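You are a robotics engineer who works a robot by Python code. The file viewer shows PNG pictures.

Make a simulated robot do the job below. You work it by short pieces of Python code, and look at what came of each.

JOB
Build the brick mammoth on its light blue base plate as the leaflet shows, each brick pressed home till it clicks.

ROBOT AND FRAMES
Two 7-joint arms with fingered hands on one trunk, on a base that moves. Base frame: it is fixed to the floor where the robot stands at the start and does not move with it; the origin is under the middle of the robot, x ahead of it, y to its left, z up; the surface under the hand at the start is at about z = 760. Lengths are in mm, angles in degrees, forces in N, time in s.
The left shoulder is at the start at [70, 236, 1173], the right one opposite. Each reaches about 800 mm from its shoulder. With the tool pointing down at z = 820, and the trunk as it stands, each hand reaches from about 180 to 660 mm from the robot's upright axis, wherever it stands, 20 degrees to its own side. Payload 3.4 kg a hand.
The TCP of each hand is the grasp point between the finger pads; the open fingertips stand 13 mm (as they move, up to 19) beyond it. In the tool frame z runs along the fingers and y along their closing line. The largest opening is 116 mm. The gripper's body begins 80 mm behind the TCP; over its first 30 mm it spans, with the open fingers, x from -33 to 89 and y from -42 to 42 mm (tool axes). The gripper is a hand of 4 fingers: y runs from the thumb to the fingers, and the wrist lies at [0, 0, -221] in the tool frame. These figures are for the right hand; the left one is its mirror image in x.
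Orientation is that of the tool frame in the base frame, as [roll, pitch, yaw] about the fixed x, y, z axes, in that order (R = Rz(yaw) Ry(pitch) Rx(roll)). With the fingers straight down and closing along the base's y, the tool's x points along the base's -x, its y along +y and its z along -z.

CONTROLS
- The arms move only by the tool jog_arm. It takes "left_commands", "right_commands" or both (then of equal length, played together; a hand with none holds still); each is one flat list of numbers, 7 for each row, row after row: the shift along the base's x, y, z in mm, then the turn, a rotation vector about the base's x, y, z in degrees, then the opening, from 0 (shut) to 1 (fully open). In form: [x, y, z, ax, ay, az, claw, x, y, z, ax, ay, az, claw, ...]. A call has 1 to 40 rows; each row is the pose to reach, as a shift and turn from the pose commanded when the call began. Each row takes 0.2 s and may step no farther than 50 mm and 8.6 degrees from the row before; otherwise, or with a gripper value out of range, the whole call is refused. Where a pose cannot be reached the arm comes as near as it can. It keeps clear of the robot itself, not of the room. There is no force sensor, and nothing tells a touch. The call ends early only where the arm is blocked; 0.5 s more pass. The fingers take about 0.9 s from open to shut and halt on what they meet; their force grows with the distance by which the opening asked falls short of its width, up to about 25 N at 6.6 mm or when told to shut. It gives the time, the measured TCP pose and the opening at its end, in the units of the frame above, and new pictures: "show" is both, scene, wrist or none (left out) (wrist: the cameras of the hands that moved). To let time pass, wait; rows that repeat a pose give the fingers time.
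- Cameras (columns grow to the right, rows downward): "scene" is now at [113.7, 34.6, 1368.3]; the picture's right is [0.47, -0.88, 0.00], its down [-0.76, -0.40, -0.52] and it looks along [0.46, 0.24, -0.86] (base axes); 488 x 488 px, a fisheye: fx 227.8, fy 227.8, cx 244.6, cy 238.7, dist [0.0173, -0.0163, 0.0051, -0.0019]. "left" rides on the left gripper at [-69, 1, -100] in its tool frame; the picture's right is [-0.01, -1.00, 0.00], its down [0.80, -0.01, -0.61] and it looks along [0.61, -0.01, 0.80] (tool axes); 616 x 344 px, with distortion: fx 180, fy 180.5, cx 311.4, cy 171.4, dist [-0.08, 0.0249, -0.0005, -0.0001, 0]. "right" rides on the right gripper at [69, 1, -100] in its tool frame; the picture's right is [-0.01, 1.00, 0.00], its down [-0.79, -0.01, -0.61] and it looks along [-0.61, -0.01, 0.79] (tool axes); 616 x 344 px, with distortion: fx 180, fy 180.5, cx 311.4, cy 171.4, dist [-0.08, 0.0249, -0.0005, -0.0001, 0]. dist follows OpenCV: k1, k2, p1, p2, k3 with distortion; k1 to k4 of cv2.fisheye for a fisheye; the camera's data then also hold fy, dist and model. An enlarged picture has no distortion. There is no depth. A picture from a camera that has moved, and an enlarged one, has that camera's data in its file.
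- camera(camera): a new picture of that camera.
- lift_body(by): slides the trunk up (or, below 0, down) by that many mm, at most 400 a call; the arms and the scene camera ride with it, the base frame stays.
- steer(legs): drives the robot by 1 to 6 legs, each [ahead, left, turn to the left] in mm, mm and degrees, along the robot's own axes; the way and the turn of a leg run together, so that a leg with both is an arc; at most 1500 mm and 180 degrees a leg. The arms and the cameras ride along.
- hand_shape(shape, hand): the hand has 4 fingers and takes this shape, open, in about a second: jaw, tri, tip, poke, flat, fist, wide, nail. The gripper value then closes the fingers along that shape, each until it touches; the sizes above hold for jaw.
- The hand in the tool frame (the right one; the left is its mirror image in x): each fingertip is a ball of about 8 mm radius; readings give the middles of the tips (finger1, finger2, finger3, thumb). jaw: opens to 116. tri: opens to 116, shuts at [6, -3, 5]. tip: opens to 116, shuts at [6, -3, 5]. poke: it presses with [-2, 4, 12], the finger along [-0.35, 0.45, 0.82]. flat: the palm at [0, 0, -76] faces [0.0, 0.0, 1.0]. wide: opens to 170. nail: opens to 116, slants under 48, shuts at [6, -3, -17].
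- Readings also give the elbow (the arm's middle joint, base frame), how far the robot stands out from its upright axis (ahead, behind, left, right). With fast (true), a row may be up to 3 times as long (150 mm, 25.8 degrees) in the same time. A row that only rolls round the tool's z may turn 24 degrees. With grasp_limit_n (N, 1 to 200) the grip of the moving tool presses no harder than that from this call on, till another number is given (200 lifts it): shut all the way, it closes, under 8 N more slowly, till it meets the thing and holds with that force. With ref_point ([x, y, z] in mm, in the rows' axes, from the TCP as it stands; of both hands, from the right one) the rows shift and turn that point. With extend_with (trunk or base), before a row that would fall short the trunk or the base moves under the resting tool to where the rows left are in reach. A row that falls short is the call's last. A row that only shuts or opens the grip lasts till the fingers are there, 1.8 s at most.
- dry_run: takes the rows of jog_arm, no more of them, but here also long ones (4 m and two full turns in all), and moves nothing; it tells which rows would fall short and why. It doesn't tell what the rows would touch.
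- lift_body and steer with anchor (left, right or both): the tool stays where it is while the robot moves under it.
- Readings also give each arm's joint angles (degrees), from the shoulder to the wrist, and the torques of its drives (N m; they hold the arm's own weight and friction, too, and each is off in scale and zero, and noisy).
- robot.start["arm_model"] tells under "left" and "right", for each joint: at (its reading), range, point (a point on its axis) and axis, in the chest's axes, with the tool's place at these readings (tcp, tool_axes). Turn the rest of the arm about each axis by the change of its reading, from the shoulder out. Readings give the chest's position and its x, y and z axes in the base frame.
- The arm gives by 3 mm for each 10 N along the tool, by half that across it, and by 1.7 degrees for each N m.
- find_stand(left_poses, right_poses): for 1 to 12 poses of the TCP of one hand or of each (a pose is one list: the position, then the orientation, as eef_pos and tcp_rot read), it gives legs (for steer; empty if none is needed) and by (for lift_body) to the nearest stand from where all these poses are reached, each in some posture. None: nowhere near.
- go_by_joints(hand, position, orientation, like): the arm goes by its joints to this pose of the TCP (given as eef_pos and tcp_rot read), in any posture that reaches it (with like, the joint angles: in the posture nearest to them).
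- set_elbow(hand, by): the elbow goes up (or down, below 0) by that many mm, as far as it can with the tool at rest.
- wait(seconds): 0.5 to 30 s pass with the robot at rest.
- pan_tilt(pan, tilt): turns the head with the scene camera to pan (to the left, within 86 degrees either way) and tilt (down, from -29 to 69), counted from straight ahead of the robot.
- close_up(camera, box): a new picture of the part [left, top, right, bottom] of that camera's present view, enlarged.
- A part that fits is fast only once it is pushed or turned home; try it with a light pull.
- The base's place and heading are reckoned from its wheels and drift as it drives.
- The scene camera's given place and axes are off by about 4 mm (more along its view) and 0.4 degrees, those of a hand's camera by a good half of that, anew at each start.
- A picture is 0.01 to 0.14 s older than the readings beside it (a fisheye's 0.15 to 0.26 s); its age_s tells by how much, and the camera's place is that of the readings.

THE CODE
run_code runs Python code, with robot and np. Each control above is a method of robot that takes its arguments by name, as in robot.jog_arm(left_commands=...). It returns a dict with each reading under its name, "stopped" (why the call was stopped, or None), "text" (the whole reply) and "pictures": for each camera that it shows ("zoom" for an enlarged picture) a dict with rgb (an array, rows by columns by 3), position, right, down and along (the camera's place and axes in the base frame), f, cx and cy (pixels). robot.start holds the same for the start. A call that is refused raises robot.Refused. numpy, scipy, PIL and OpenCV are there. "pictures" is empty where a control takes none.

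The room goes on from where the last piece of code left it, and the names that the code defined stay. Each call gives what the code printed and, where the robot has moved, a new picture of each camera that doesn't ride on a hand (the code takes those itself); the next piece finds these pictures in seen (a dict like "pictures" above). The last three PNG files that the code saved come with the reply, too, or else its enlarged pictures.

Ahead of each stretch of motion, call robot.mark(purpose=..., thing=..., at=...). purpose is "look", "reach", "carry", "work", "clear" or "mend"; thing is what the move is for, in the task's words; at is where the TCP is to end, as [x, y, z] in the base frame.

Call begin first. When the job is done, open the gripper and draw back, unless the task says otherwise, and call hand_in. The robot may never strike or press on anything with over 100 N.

Request:
begin()

```text
The code runs in /workdir/runs/start0.
time_s: 0.0
left_eef_pos: [329.8, 390.5, 1086.5]
left_tcp_rot: [180.0, -0.2, -180.0]
left_width: 115.9
left_shape: jaw
left_fingertips: [[-19.2, 65.7, 5.3], [18.8, 66.5, 5.2], [18.9, -66.3, 5.8], [-19.3, -65.6, 5.1]]
left_joint angles: [-38.2, 86.3, 66.7, 122.5, -76.5, 115.3, -57.5]
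left_joint torques: [4.95, 6.61, 4.24, -0.38, -0.08, -0.11, 0.01]
left_elbow: [81.6, 511.1, 1170.2]
right_eef_pos: [403.4, 74.3, 1028.4]
right_tcp_rot: [-179.8, -0.2, -180.0]
right_width: 116.2
right_shape: jaw
right_fingertips: [[18.0, 66.1, 4.7], [-19.3, 65.9, 5.8], [-19.1, -66.4, 5.1], [19.0, -66.2, 5.7]]
right_joint angles: [77.8, -2.4, -63.7, 86.5, 74.7, -115.3, -7.4]
right_joint torques: [10.6, -0.89, 6.08, 1.11, 0.03, -0.08, -0.06]
right_elbow: [338.4, -198.5, 1128.8]
trunk travel left (down, up): [-680.0, 260.0]
robot x, y, heading: [-0.9, -2.6, 0.1]
stands out: [444.0, 263.0, 576.0, 295.0]
chest position: [3.9, 2.4, 1173.6]
chest axes: [[1.0, 0.0, -0.0022], [0.0, 1.0, -0.0018], [0.0022, 0.0018, 1.0]]
head pan, tilt: [27.9, 58.8]
at 0 s; pictures: scene
```

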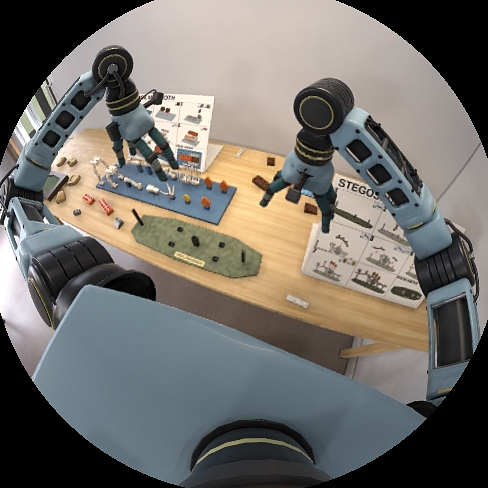

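```python
from PIL import Image
import cv2
print(robot.start.keys())
def save(p,name,scale=1):
    im=Image.fromarray(p['rgb'])
    if scale!=1: im=im.resize((int(im.width*scale),int(im.height*scale)),Image.LANCZOS)
    im.save(name)
r=robot.close_up(camera='scene',box=[30,80,270,320])
print(r['text'])
print({k:(v if k!='rgb' else v.shape) for k,v in r['pictures']['zoom'].items()})
save(r['pictures']['zoom'],'a.png')
r=robot.camera(camera='left'); save(r['pictures']['left'],'l.png',2)
print({k:(v if k!='rgb' else v.shape) for k,v in r['pictures']['left'].items()})
r=robot.camera(camera='right'); save(r['pictures']['right'],'r.png',2)
```

```text
dict_keys(['stopped', 'text', 'time_s', 'left_eef_pos', 'left_tcp_rot', 'left_width', 'left_shape', 'left_fingertips', 'left_joint angles', 'left_joint torques', 'left_elbow', 'right_eef_pos', 'right_tcp_rot', 'right_width', 'right_shape', 'right_fingertips', 'right_joint angles', 'right_joint torques', 'right_elbow', 'trunk travel left (down, up)', 'robot x, y, heading', 'stands out', 'chest position', 'chest axes', 'head pan, tilt', 'pictures', 'arm_model'])
0.79 times; it has an f, cx and cy of its own
{'position': array([ 113.7,   34.6, 1368.3]), 'right': array([ 4.679e-01, -8.838e-01,  6.000e-04]), 'down': array([-0.7569, -0.401 , -0.5161]), 'along': array([ 0.4563,  0.2411, -0.8565]), 'f': 180.7, 'cx': 387.4, 'cy': 387.4, 'age_s': 0.25, 'rgb': (488, 488, 3)}
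{'position': array([ 400.2,  391. , 1186.2]), 'right': array([ 9.6e-03, -1.0e+00,  7.0e-04]), 'down': array([-0.7937, -0.0072,  0.6083]), 'along': array([-0.6083, -0.0064, -0.7937]), 'f': 180.0, 'cx': 311.4, 'cy': 171.4, 'fy': 180.5, 'dist': array([-0.08  ,  0.0249, -0.0005, -0.0001,  0.    ]), 'model': 'radial', 'age_s': 0.025, 'rgb': (344, 616, 3)}
at 0 s; pictures: a.png, l.png, r.png
```

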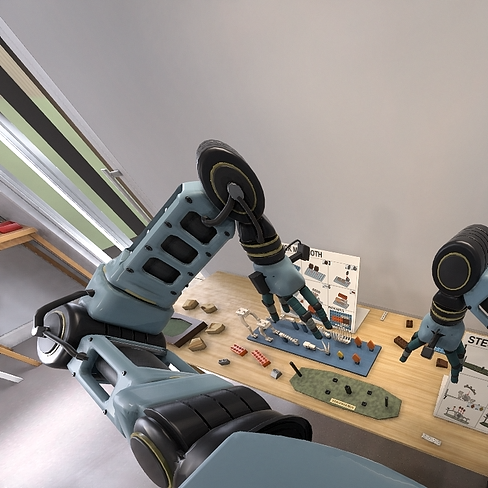

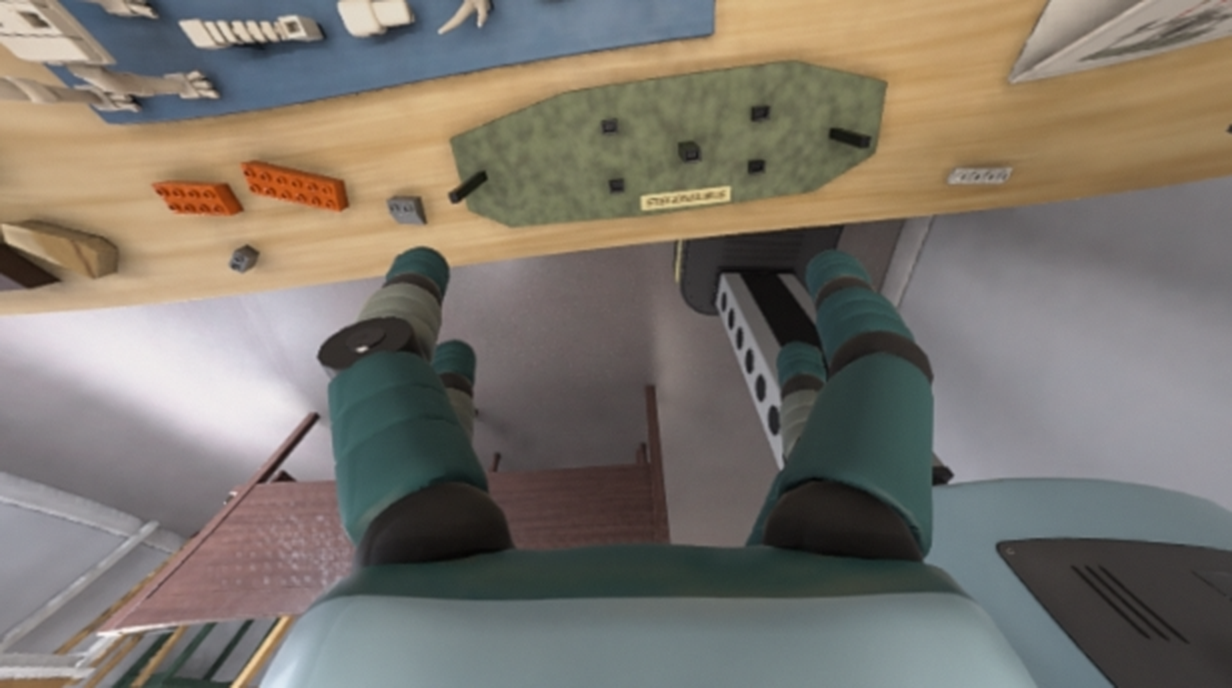

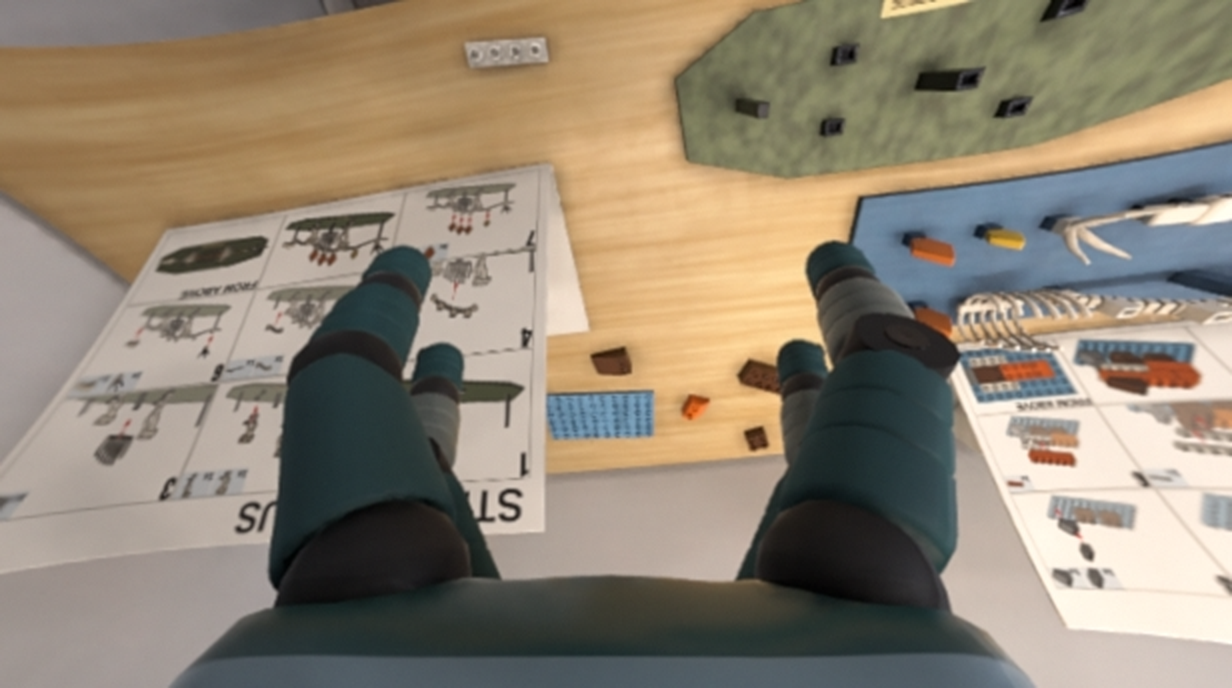

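```python
def zoom(cam,box,name,scale=2):
    r=robot.close_up(camera=cam,box=list(box))
    p=r['pictures']['zoom']; save(p,name,scale); 
    return p
p=zoom('scene',[135,85,225,175],'a.png')
print({k:(v if k!='rgb' else v.shape) for k,v in p.items()})
p=zoom('right',[470,150,616,330],'b.png')
print({k:(v if k!='rgb' else v.shape) for k,v in p.items()})
p=zoom('right',[265,150,415,240],'c.png')
print({k:(v if k!='rgb' else v.shape) for k,v in p.items()})
```

```text
{'position': array([ 113.7,   34.6, 1368.3]), 'right': array([ 4.679e-01, -8.838e-01,  6.000e-04]), 'down': array([-0.7569, -0.401 , -0.5161]), 'along': array([ 0.4563,  0.2411, -0.8565]), 'f': 823.5, 'cx': 538.6, 'cy': 724.6, 'age_s': 0.25, 'rgb': (488, 488, 3)}
{'position': array([ 336. ,   75.8, 1127.7]), 'right': array([ 7.6e-03,  1.0e+00, -8.0e-04]), 'down': array([ 0.7956, -0.0056,  0.6057]), 'along': array([ 0.6057, -0.0052, -0.7956]), 'f': 325.0, 'cx': -18.0, 'cy': 40.6, 'age_s': 0.029, 'rgb': (346, 616, 3)}
{'position': array([ 336. ,   75.8, 1127.7]), 'right': array([ 7.6e-03,  1.0e+00, -8.0e-04]), 'down': array([ 0.7956, -0.0056,  0.6057]), 'along': array([ 0.6057, -0.0052, -0.7956]), 'f': 672.1, 'cx': 195.6, 'cy': 81.5, 'age_s': 0.029, 'rgb': (346, 616, 3)}
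at 0 s; pictures: a.png, b.png, c.png
```

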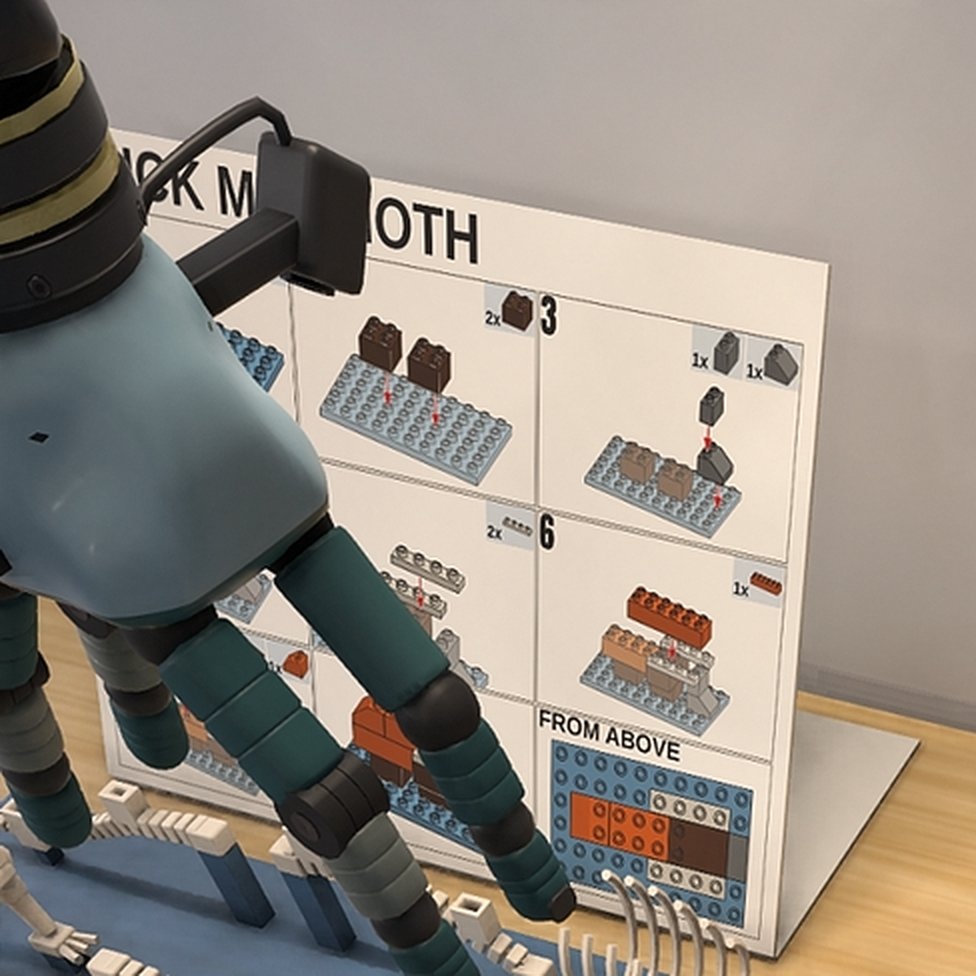

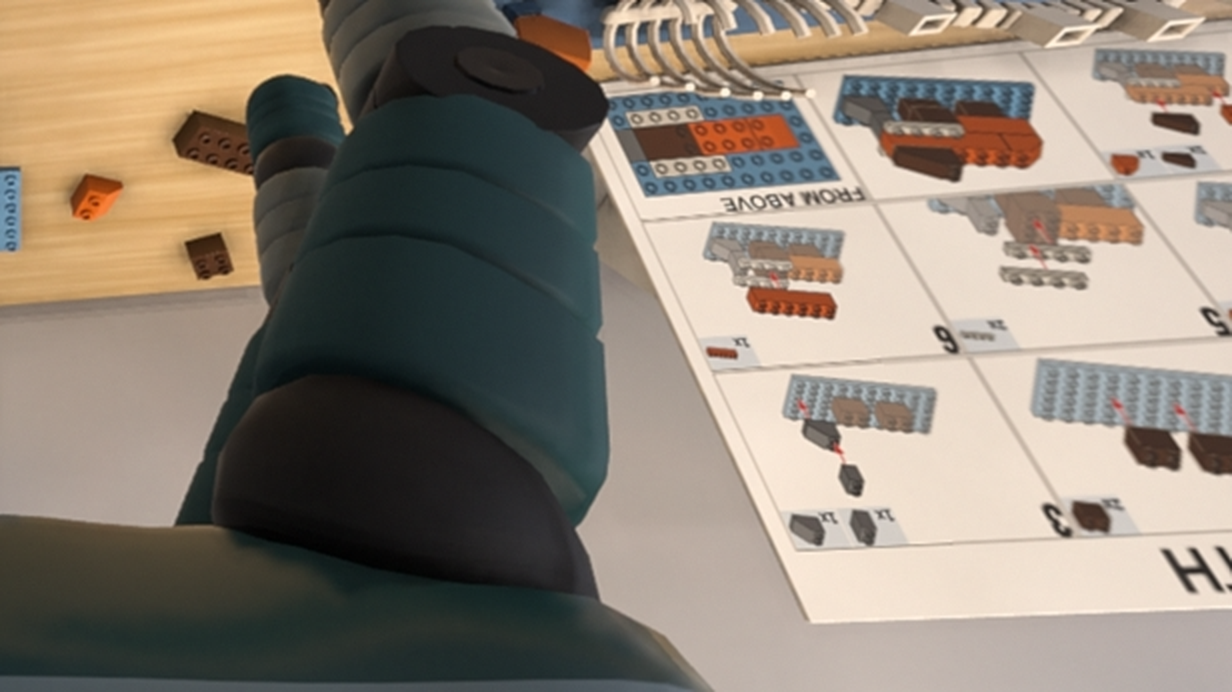

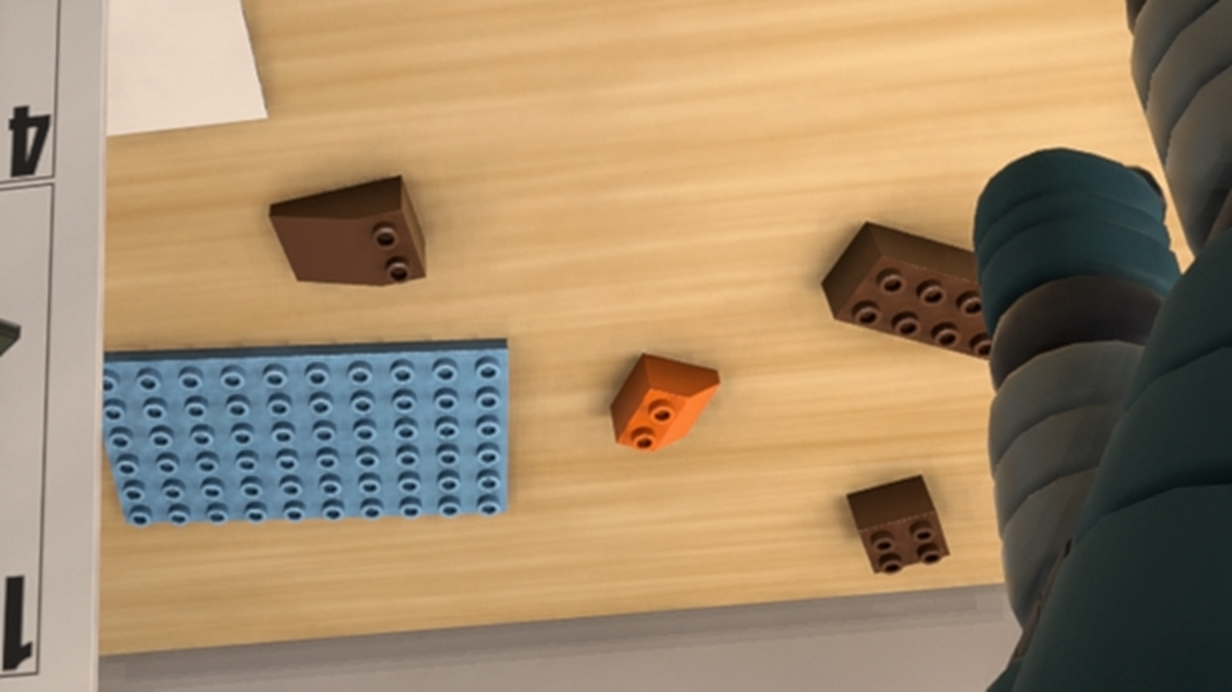

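```python
pa=zoom('scene',[40,140,140,240],'a.png')
pb=zoom('scene',[225,130,335,240],'b.png')
pc=zoom('scene',[270,160,440,330],'c.png')
for p in (pa,pb,pc): print({k:(v if k!='rgb' else v.shape) for k,v in p.items() if k in('f','cx','cy')})
```

```text
{'f': 549.5, 'cx': 758.6, 'cy': 424.7}
{'f': 883.0, 'cx': 84.2, 'cy': 482.3}
{'f': 430.2, 'cx': -48.3, 'cy': 224.1}
at 0 s; pictures: a.png, b.png, c.png
```

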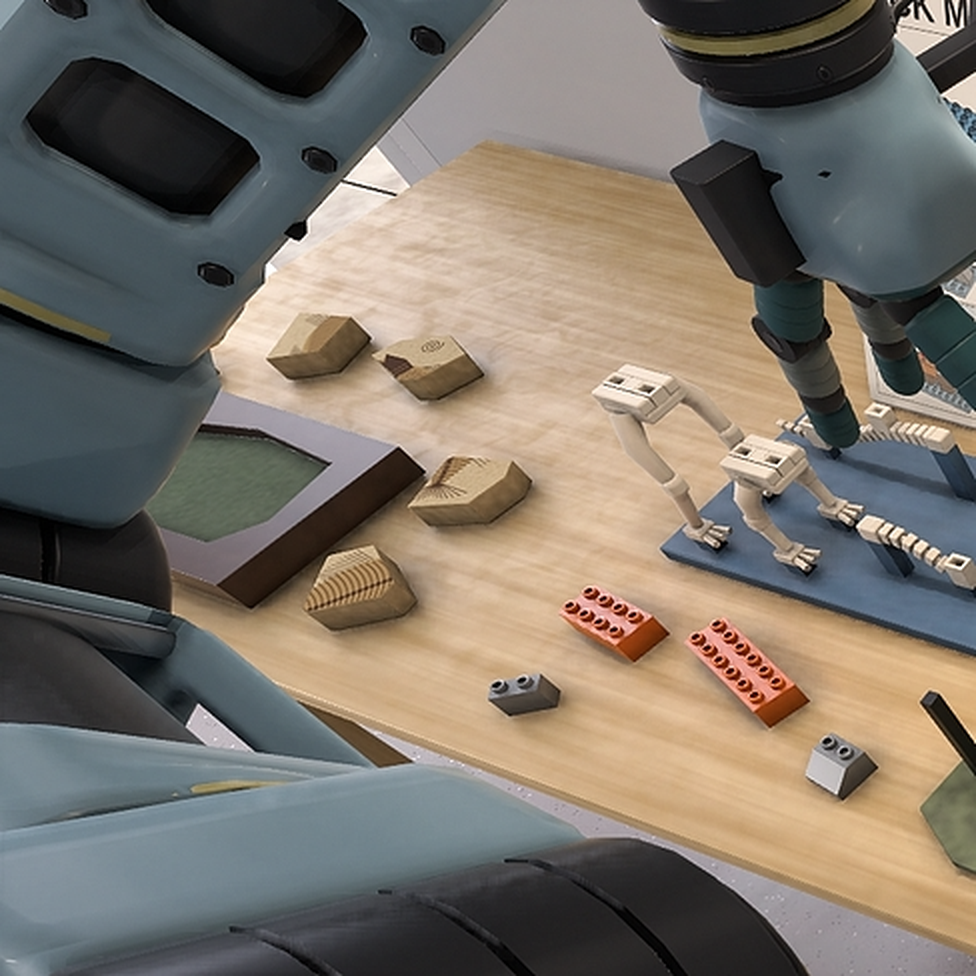

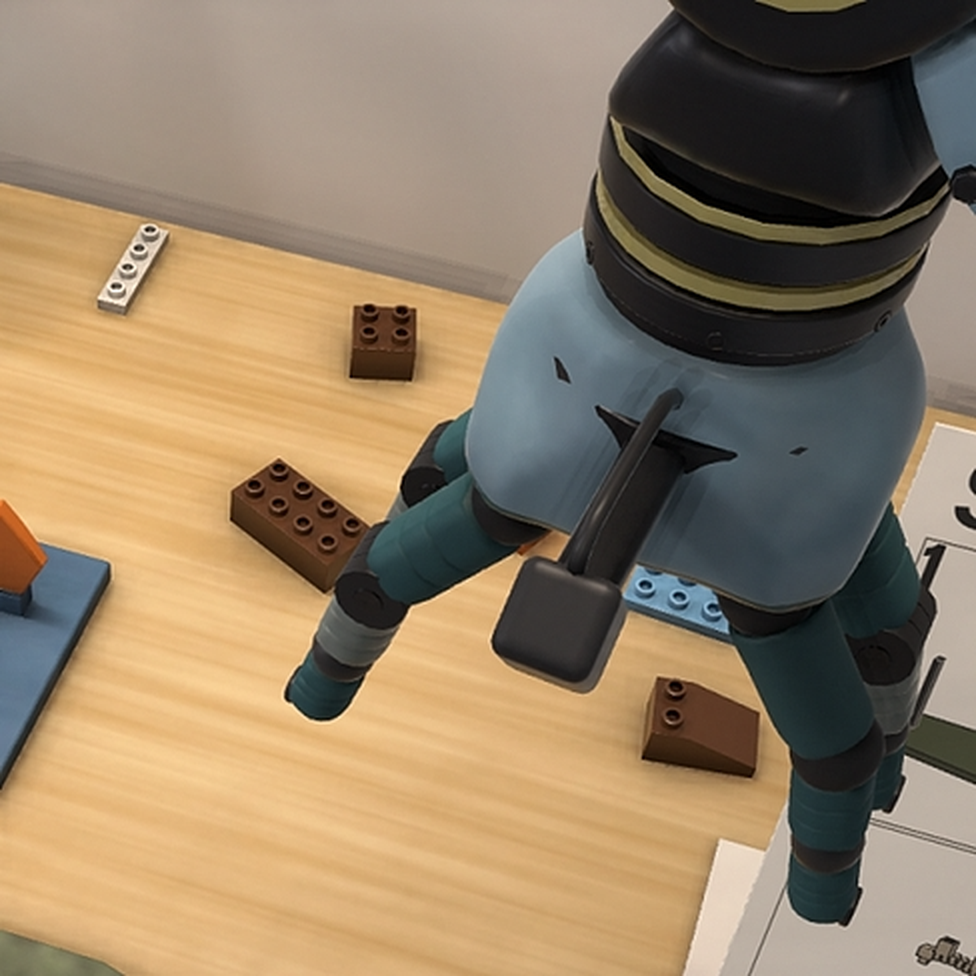

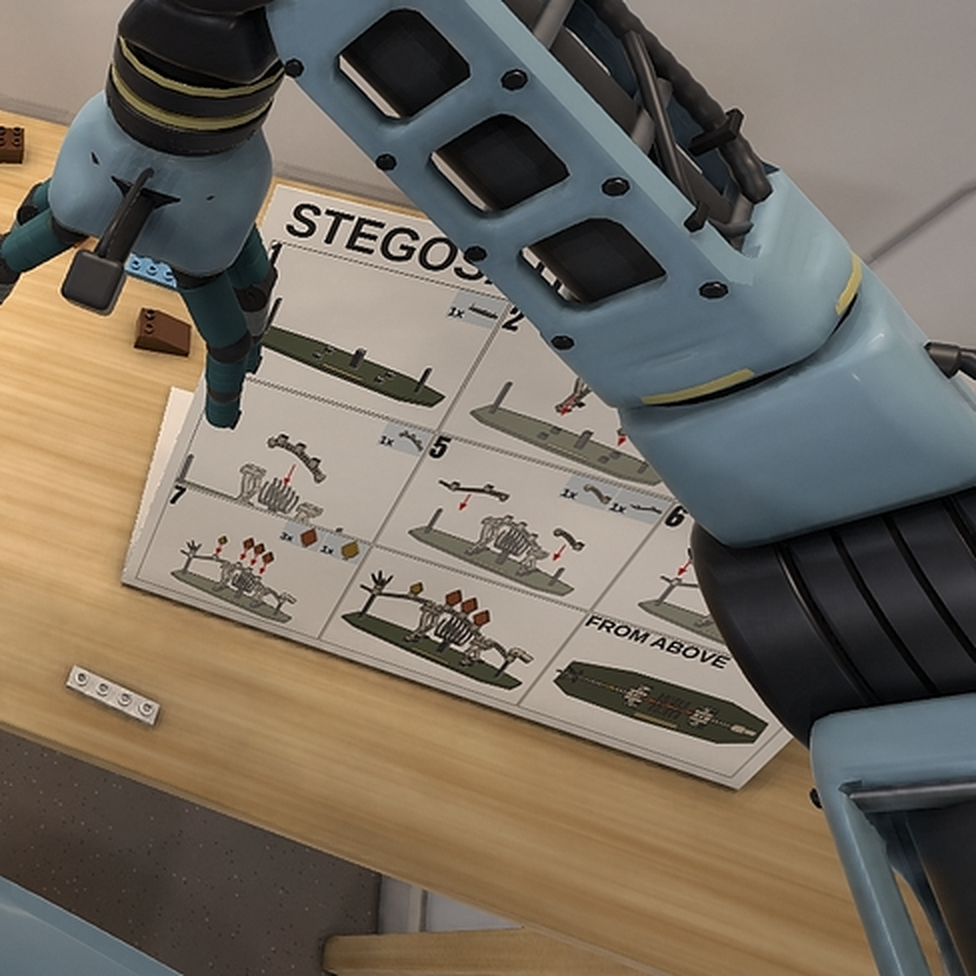

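```python
def ray(p,u,v):
    u=np.atleast_1d(np.asarray(u,float)); v=np.atleast_1d(np.asarray(v,float))
    fy=p.get('fy',p['f'])
    K=np.array([[p['f'],0,p['cx']],[0,fy,p['cy']],[0,0,1.]])
    pts=np.stack([u,v],1).reshape(-1,1,2)
    if p.get('model')=='radial':
        n=cv2.undistortPointsIter(pts,K,np.array(p['dist'],float),None,None,(3,100,1e-9)).reshape(-1,2)
    elif p.get('model') is not None:
        n=cv2.fisheye.undistortPoints(pts,K,np.array(p['dist'],float)).reshape(-1,2)
    else:
        n=np.stack([(u-p['cx'])/p['f'],(v-p['cy'])/fy],1)
    d=n[:,:1]*np.array(p['right'])+n[:,1:]*np.array(p['down'])+np.array(p['along'])
    return d/np.linalg.norm(d,axis=1,keepdims=True)
def onz(p,u,v,z,s=1):
    u=(np.asarray(u,float)+.5)/s-.5; v=(np.asarray(v,float)+.5)/s-.5
    d=ray(p,u,v); o=np.array(p['position'])
    return np.squeeze(o+d*((z-o[2])/d[:,2:3]))
def proj(p,X):
    X=np.atleast_2d(np.asarray(X,float))-np.array(p['position'])
    R=np.array([p['right'],p['down'],p['along']])
    c=X@R.T
    fy=p.get('fy',p['f'])
    K=np.array([[p['f'],0,p['cx']],[0,fy,p['cy']],[0,0,1.]])
    if p.get('model')=='radial':
        return cv2.projectPoints(c.reshape(-1,1,3),np.zeros(3),np.zeros(3),K,np.array(p['dist'],float))[0].reshape(-1,2)
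    elif p.get('model') is not None:
        return cv2.fisheye.projectPoints(c.reshape(-1,1,3),np.zeros(3),np.zeros(3),K,np.array(p['dist'],float))[0].reshape(-1,2)
    return np.stack([c[:,0]/c[:,2]*p['f']+p['cx'],c[:,1]/c[:,2]*fy+p['cy']],1)
np.set_printoptions(precision=1,suppress=True,linewidth=160)
print('orange24',onz(pa,[570,590,635,615],[606,592,617,631],783,2))
print('orange26',onz(pa,[697,717,776,756],[637,624,682,697],783,2))
print('grey12',onz(pa,[499,523],[686,680],783,2))
print('greyslope',onz(pa,[828,845],[741,751],783,2))
print('white',onz(pb,[150,117],[230,289],770,2))
print('brown22',onz(pb,[369,401,401,368],[310,312,334,332],783,2))
print('brown24',onz(pb,[278,254,328,352],[466,487,543,524],783,2))
print('brownslope',onz(pb,[675,673],[688,715],783,2))
print('white2',onz(pc,[81,147],[677,707],770,2))
print('steg leaflet foot',onz(pc,[122,739,170],[581,789,389],760,2))
pr=zoom('right',[265,150,415,240],'c.png')
print('plate',onz(pr,[488,488,140,148],[367,508,516,378],770,2))
print('brownslope',onz(pr,[385,398],[236,270],783,2))
print('brown22',onz(pr,[883,923,931,890],[543,533,555,565],783,2))
print('orslope',onz(pr,[661,643],[412,441],783,2))
print('table edge',onz(pr,[100,1000],[655,583],760,2))
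print('leaflet corner',onz(pr,[266],[118],760,2))
ps=robot.camera(camera='scene')['pictures']['scene']
print(ps['model'])
print('table near edge',onz(ps,[100,250,340],[243,303,333],760))
save(ps,'s.png',2)
```

```text
orange24 [[287.8 895.6 783. ]
 [303.8 894.6 783. ]
 [302.3 845.6 783. ]
 [286.6 847.1 783. ]]
orange26 [[309.7 791.4 783. ]
 [324.9 788.7 783. ]
 [306.4 710.7 783. ]
 [290.6 712.6 783. ]]
grey12 [[215.3 875.  783. ]
 [226.5 865.2 783. ]]
greyslope [[286.3 641.5 783. ]
 [285.6 625.5 783. ]]
white [[828.2 423.9 770. ]
 [778.6 416.5 770. ]]
brown22 [[809.1 289.6 783. ]
 [815.2 274.9 783. ]
 [800.3 268.2 783. ]
 [794.  283.2 783. ]]
brown24 [[689.5 281.6 783. ]
 [672.1 285.4 783. ]
 [656.1 240.  783. ]
 [671.9 235.4 783. ]]
brownslope [[649.   72.9 783. ]
 [634.6  68.7 783. ]]
white2 [[325.6   6.2 770. ]
 [327.4 -41.7 770. ]]
steg leaflet foot [[ 411.8    5.6  760. ]
 [ 464.4 -410.3  760. ]
 [ 598.2   31.3  760. ]]
plate [[705.3 109.1 770. ]
 [788.5 112.1 770. ]
 [792.8 -33.2 770. ]
 [710.3 -20.1 770. ]]
brownslope [[629.   71.1 783. ]
 [644.3  75.4 783. ]]
brown22 [[795.6 273.7 783. ]
 [789.1 288.6 783. ]
 [803.6 295.2 783. ]
 [810.3 279.7 783. ]]
orslope [[716.2 173.7 783. ]
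 [732.4 168.6 783. ]]
table edge [[909.3 -67.9 760. ]
 [855.5 345.8 760. ]]
leaflet corner [596.5  31.4 760. ]
fisheye
table near edge [[ 181.9  650.8  760. ]
 [ 263.9   97.1  760. ]
 [ 293.3 -167.1  760. ]]
at 0 s; pictures: c.png, s.png
```

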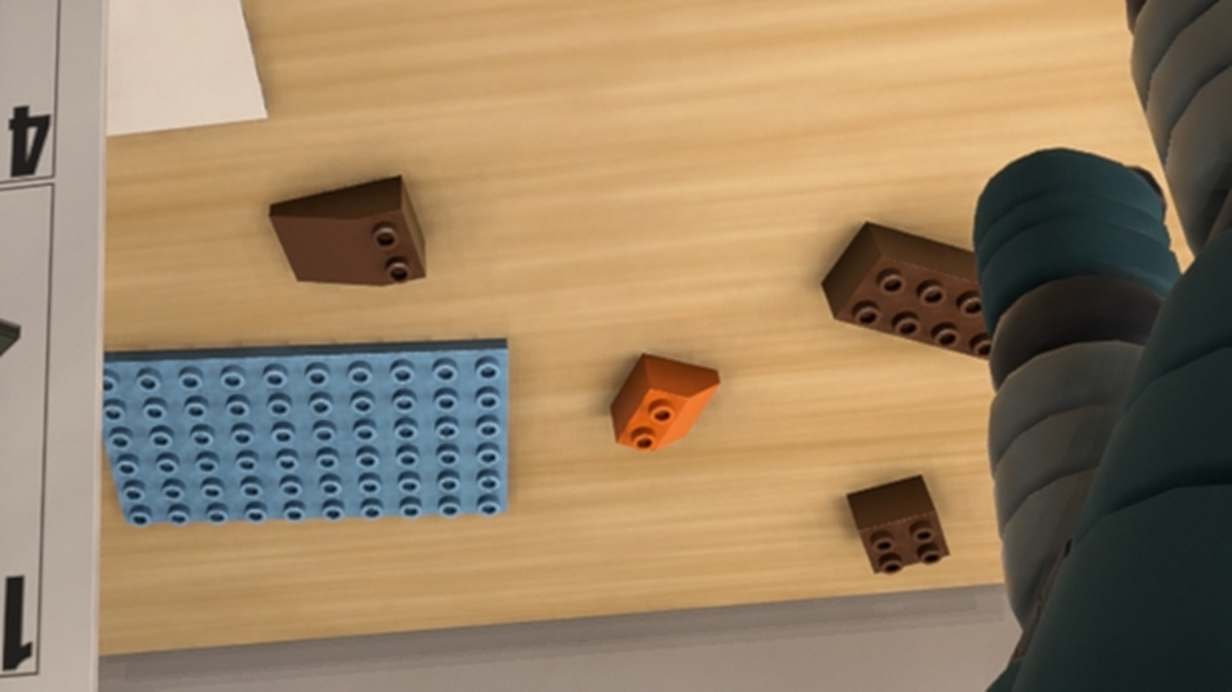

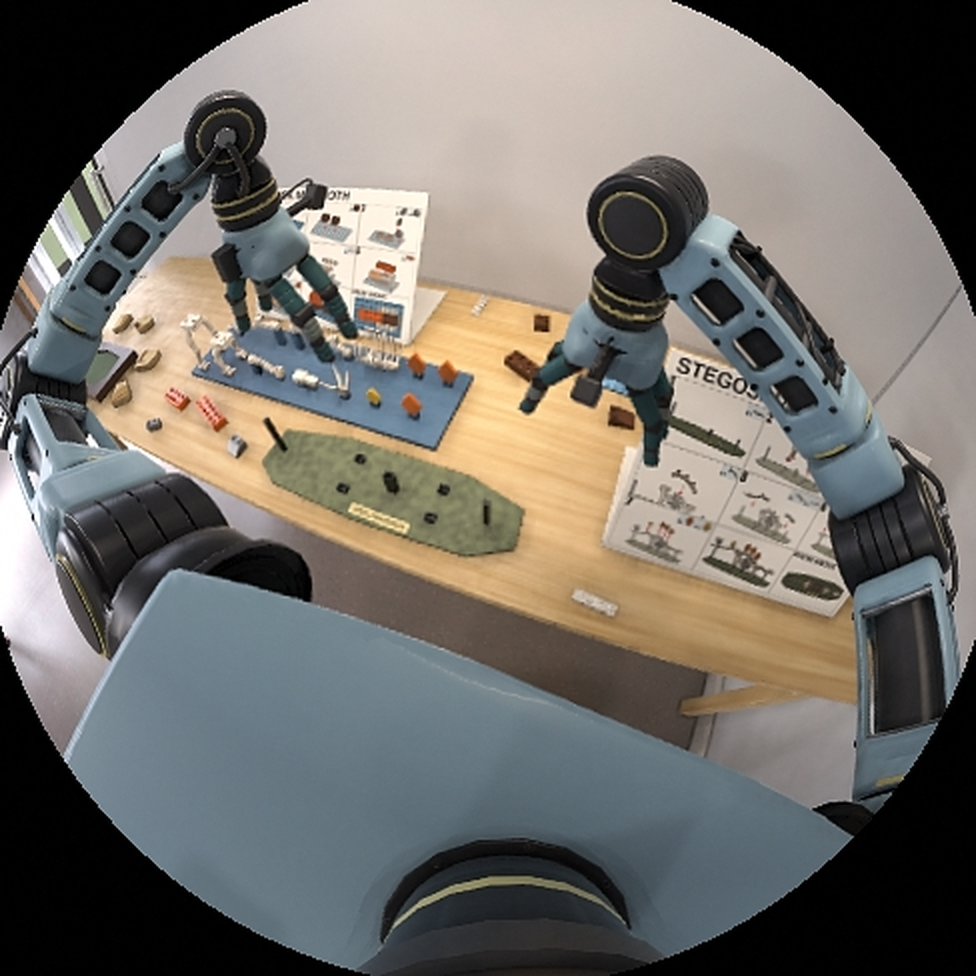

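```python
import json
am=robot.start['arm_model']
print(am)
for h in ('left','right'):
    for yaw in (180,90,-90,0):
        try:
            r=robot.find_stand(**{h+'_poses':[[750,40,790,180,0,yaw]]}); print(h,yaw,r['text'])
        except Exception as e: print(h,yaw,e)
pl=zoom('left',[300,80,500,260],'a.png')
pl2=zoom('left',[0,0,240,150],'b.png')
```

```text
{'left': {'at': [-38.17, 86.35, 66.68, 122.47, -76.46, 115.33, -57.48], 'range': [[-66.0, 170.0], [-23.0, 147.0], [-147.0, 147.0], [2.0, 144.0], [-164.0, 164.0], [-115.0, 115.0], [-172.0, 172.0]], 'point': [[67.4, 167.1, 0.5], [67.4, 234.0, 0.7], [64.2, 315.9, -3.3], [81.8, 508.6, 1.1], [168.2, 486.3, 49.0], [325.2, 385.8, 137.5], [325.4, 385.9, 82.5]], 'axis': [[0.0, -1.0, -0.0018], [0.7875, 0.0011, -0.6163], [0.0393, -0.9981, 0.0484], [0.4797, -0.0236, -0.8771], [-0.7606, 0.4872, -0.4291], [0.5376, 0.8432, 0.0044], [-0.0035, -0.003, 1.0]], 'slides': [False, False, False, False, False, False, False], 'tcp': [326.0, 386.4, -83.9], 'tool_axes': [[-1.0, 0.0001, -0.0035], [0.0001, 1.0, 0.003], [0.0035, 0.003, -1.0]]}, 'right': {'at': [77.81, -2.38, -63.71, 86.52, 74.71, -115.28, -7.45], 'range': [[-66.0, 170.0], [-23.0, 147.0], [-147.0, 147.0], [2.0, 144.0], [-164.0, 164.0], [-115.0, 115.0], [-172.0, 172.0]], 'point': [[67.4, -171.3, -0.1], [67.4, -238.2, -0.2], [147.6, -234.8, -17.3], [336.2, -201.1, -44.6], [375.3, -114.4, -9.7], [399.1, 70.5, 78.9], [399.3, 70.6, 23.9]], 'axis': [[0.0, -1.0, -0.0018], [-0.209, 0.0018, -0.9779], [0.9771, 0.0419, -0.2087], [0.2054, -0.4441, 0.8721], [0.1154, 0.8959, 0.429], [0.9916, -0.1292, 0.0031], [0.0033, 0.0018, -1.0]], 'slides': [False, False, False, False, False, False, False], 'tcp': [399.9, 70.9, -142.5], 'tool_axes': [[-1.0, -0.0004, -0.0034], [-0.0004, 1.0, 0.0018], [0.0033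, 0.0018, -1.0]]}}
left 180 legs: [[225.0, -150.0, 0.0]]
by: -100.0
left 90 legs: [[225.0, -150.0, 0.0]]
by: -100.0
left -90 legs: [[225.0, -150.0, 0.0]]
by: -100.0
left 0 legs: [[225.0, -150.0, 0.0]]
by: -100.0
right 180 legs: [[225.0, 75.0, 0.0], [0.0, 0.0, 15.0]]
by: 0.0
right 90 legs: [[225.0, 75.0, 0.0], [0.0, 0.0, 15.0]]
by: 0.0
right -90 legs: [[225.0, 75.0, 0.0], [0.0, 0.0, 15.0]]
by: 0.0
right 0 legs: [[225.0, 75.0, 0.0], [0.0, 0.0, 15.0]]
by: 0.0
at 0 s; pictures: scene, a.png, b.png
```

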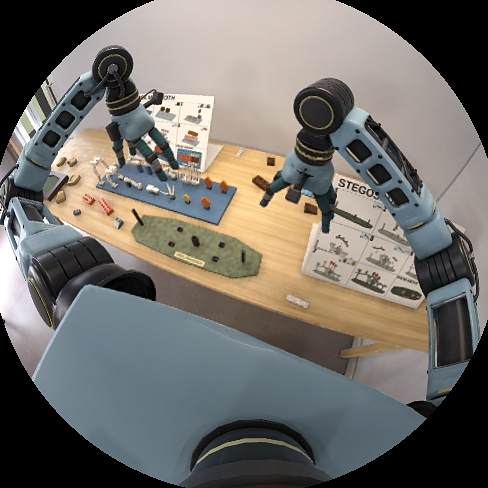

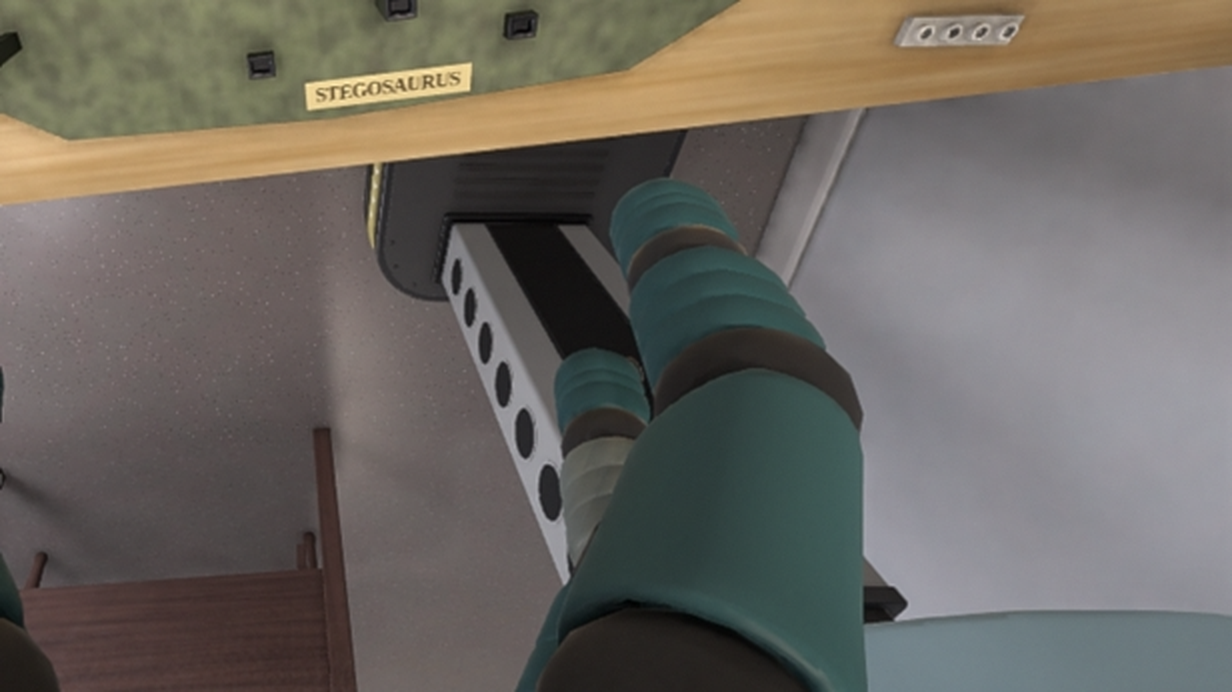

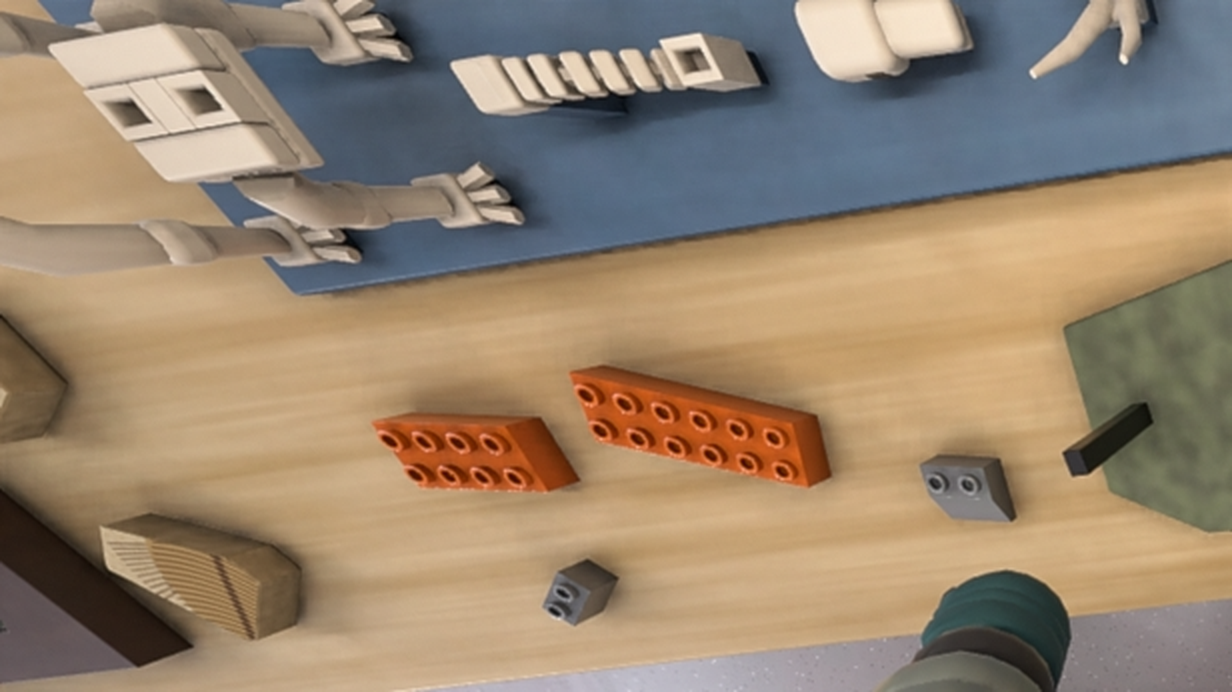

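```python
for z in (100,150,200,250,300):
    print(z,onz(pl,[455,587,442],[224,224,283],z,2).tolist().__repr__()[:0],onz(pl,[455,587,442,380,686,420],[224,224,283,240,131,300],z,2)[:,:2].ravel())
print('wall',onz(pl,[806,757],[117,255],0,2))
print('table edge',onz(pl,[0,1232],[205,68],760,2))
def tri(obs):
    A=np.zeros((3,3));b=np.zeros(3)
    rs=[]
    for p,u,v,s in obs:
        d=ray(p,(u+.5)/s-.5,(v+.5)/s-.5)[0];o=np.array(p['position'])
        M=np.eye(3)-np.outer(d,d);A+=M;b+=M@o;rs.append((M,o))
    X=np.linalg.solve(A,b)
    return X,[round(float(np.linalg.norm(M@(X-o))),1) for M,o in rs]
prf=robot.camera(camera='right')['pictures']['right']
plf=robot.camera(camera='left')['pictures']['left']
print('steg top-left',tri([(prf,546,531,2),(pc,277,184,2)]))
print('steg bottom-left',tri([(prf,552,165,2),(pc,122,581,2)]))
pm=zoom('scene',[135,85,225,175],'a.png')
print('mammoth top-right',tri([(prf,1066,629,2),(pm,829,263,2)]))
print('mammoth foot',onz(pm,[776,919,108],[958,738,782],760,2))
print('grey slope',tri([(pl2,936,482,2),(pa,828,741,2)]))
print('orange26',tri([(pl2,586,393,2),(pa,717,624,2)]))
print('brownslope',tri([(pr,398,270,2),(pb,675,688,2)]))
print('brown22',tri([(pr,931,555,2),(pb,369,310,2)]))
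```

```text
100  [-135.3   51.9 -133.1 -189.7 -261.2   54.6 -169.2  185.5   38.2 -303.6 -300.9   91.6]
150  [-110.7   67.5 -108.6 -163.  -230.8   70.  -143.   195.    54.8 -271.6 -268.6  105.4]
200  [ -86.    83.1  -84.  -136.3 -200.3   85.5 -116.8  204.5   71.5 -239.6 -236.3  119.2]
250  [ -61.4   98.7  -59.5 -109.5 -169.9  101.   -90.5  213.9   88.2 -207.6 -204.1  133. ]
300  [ -36.7  114.3  -34.9  -82.8 -139.4  116.5  -64.3  223.4  104.8 -175.7 -171.8  146.7]
wall [[  32.  -573.8    0. ]
 [-248.9 -615.6    0. ]]
table edge [[ 201.7  580.9  760. ]
 [ 300.2 -204.5  760. ]]
steg top-left (array([ 550.8,   26.7, 1027.9]), [1.7, 1.7])
steg bottom-left (array([401.4,   8.7, 778.6]), [2.4, 2.4])
mammoth top-right (array([ 751.7,  491.2, 1034.5]), [1.9, 1.9])
mammoth foot [[630.2 487.2 760. ]
 [822.6 514.2 760. ]
 [571.8 902.5 760. ]]
grey slope (array([284.2, 643.1, 786.3]), [3.9, 3.9])
orange26 (array([322.8, 787.5, 788.4]), [3.7, 3.7])
brownslope (array([669.4,  74.9, 757.9]), [2.0, 2.0])
brown22 (array([781.6, 282.1, 802.6]), [3.3, 3.3])
at 0 s; pictures: a.png
```

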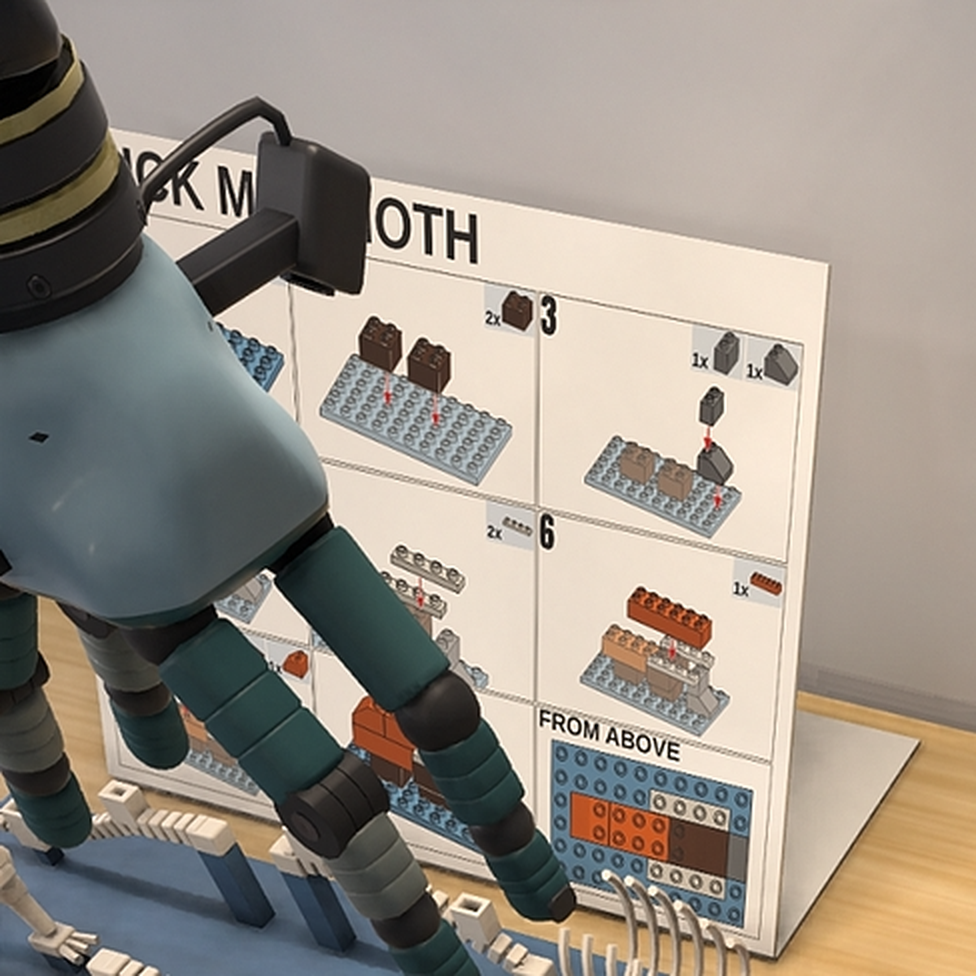

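```python
p1=zoom('scene',[150,140,250,240],'a.png')
p2=zoom('right',[515,165,616,240],'b.png'); Image.open('b.png').rotate(180).save('b.png')
p3=zoom('right',[515,215,616,290],'c.png'); Image.open('c.png').rotate(180).save('c.png')
```

```text
at 0 s; pictures: a.png, b.png, c.png
```

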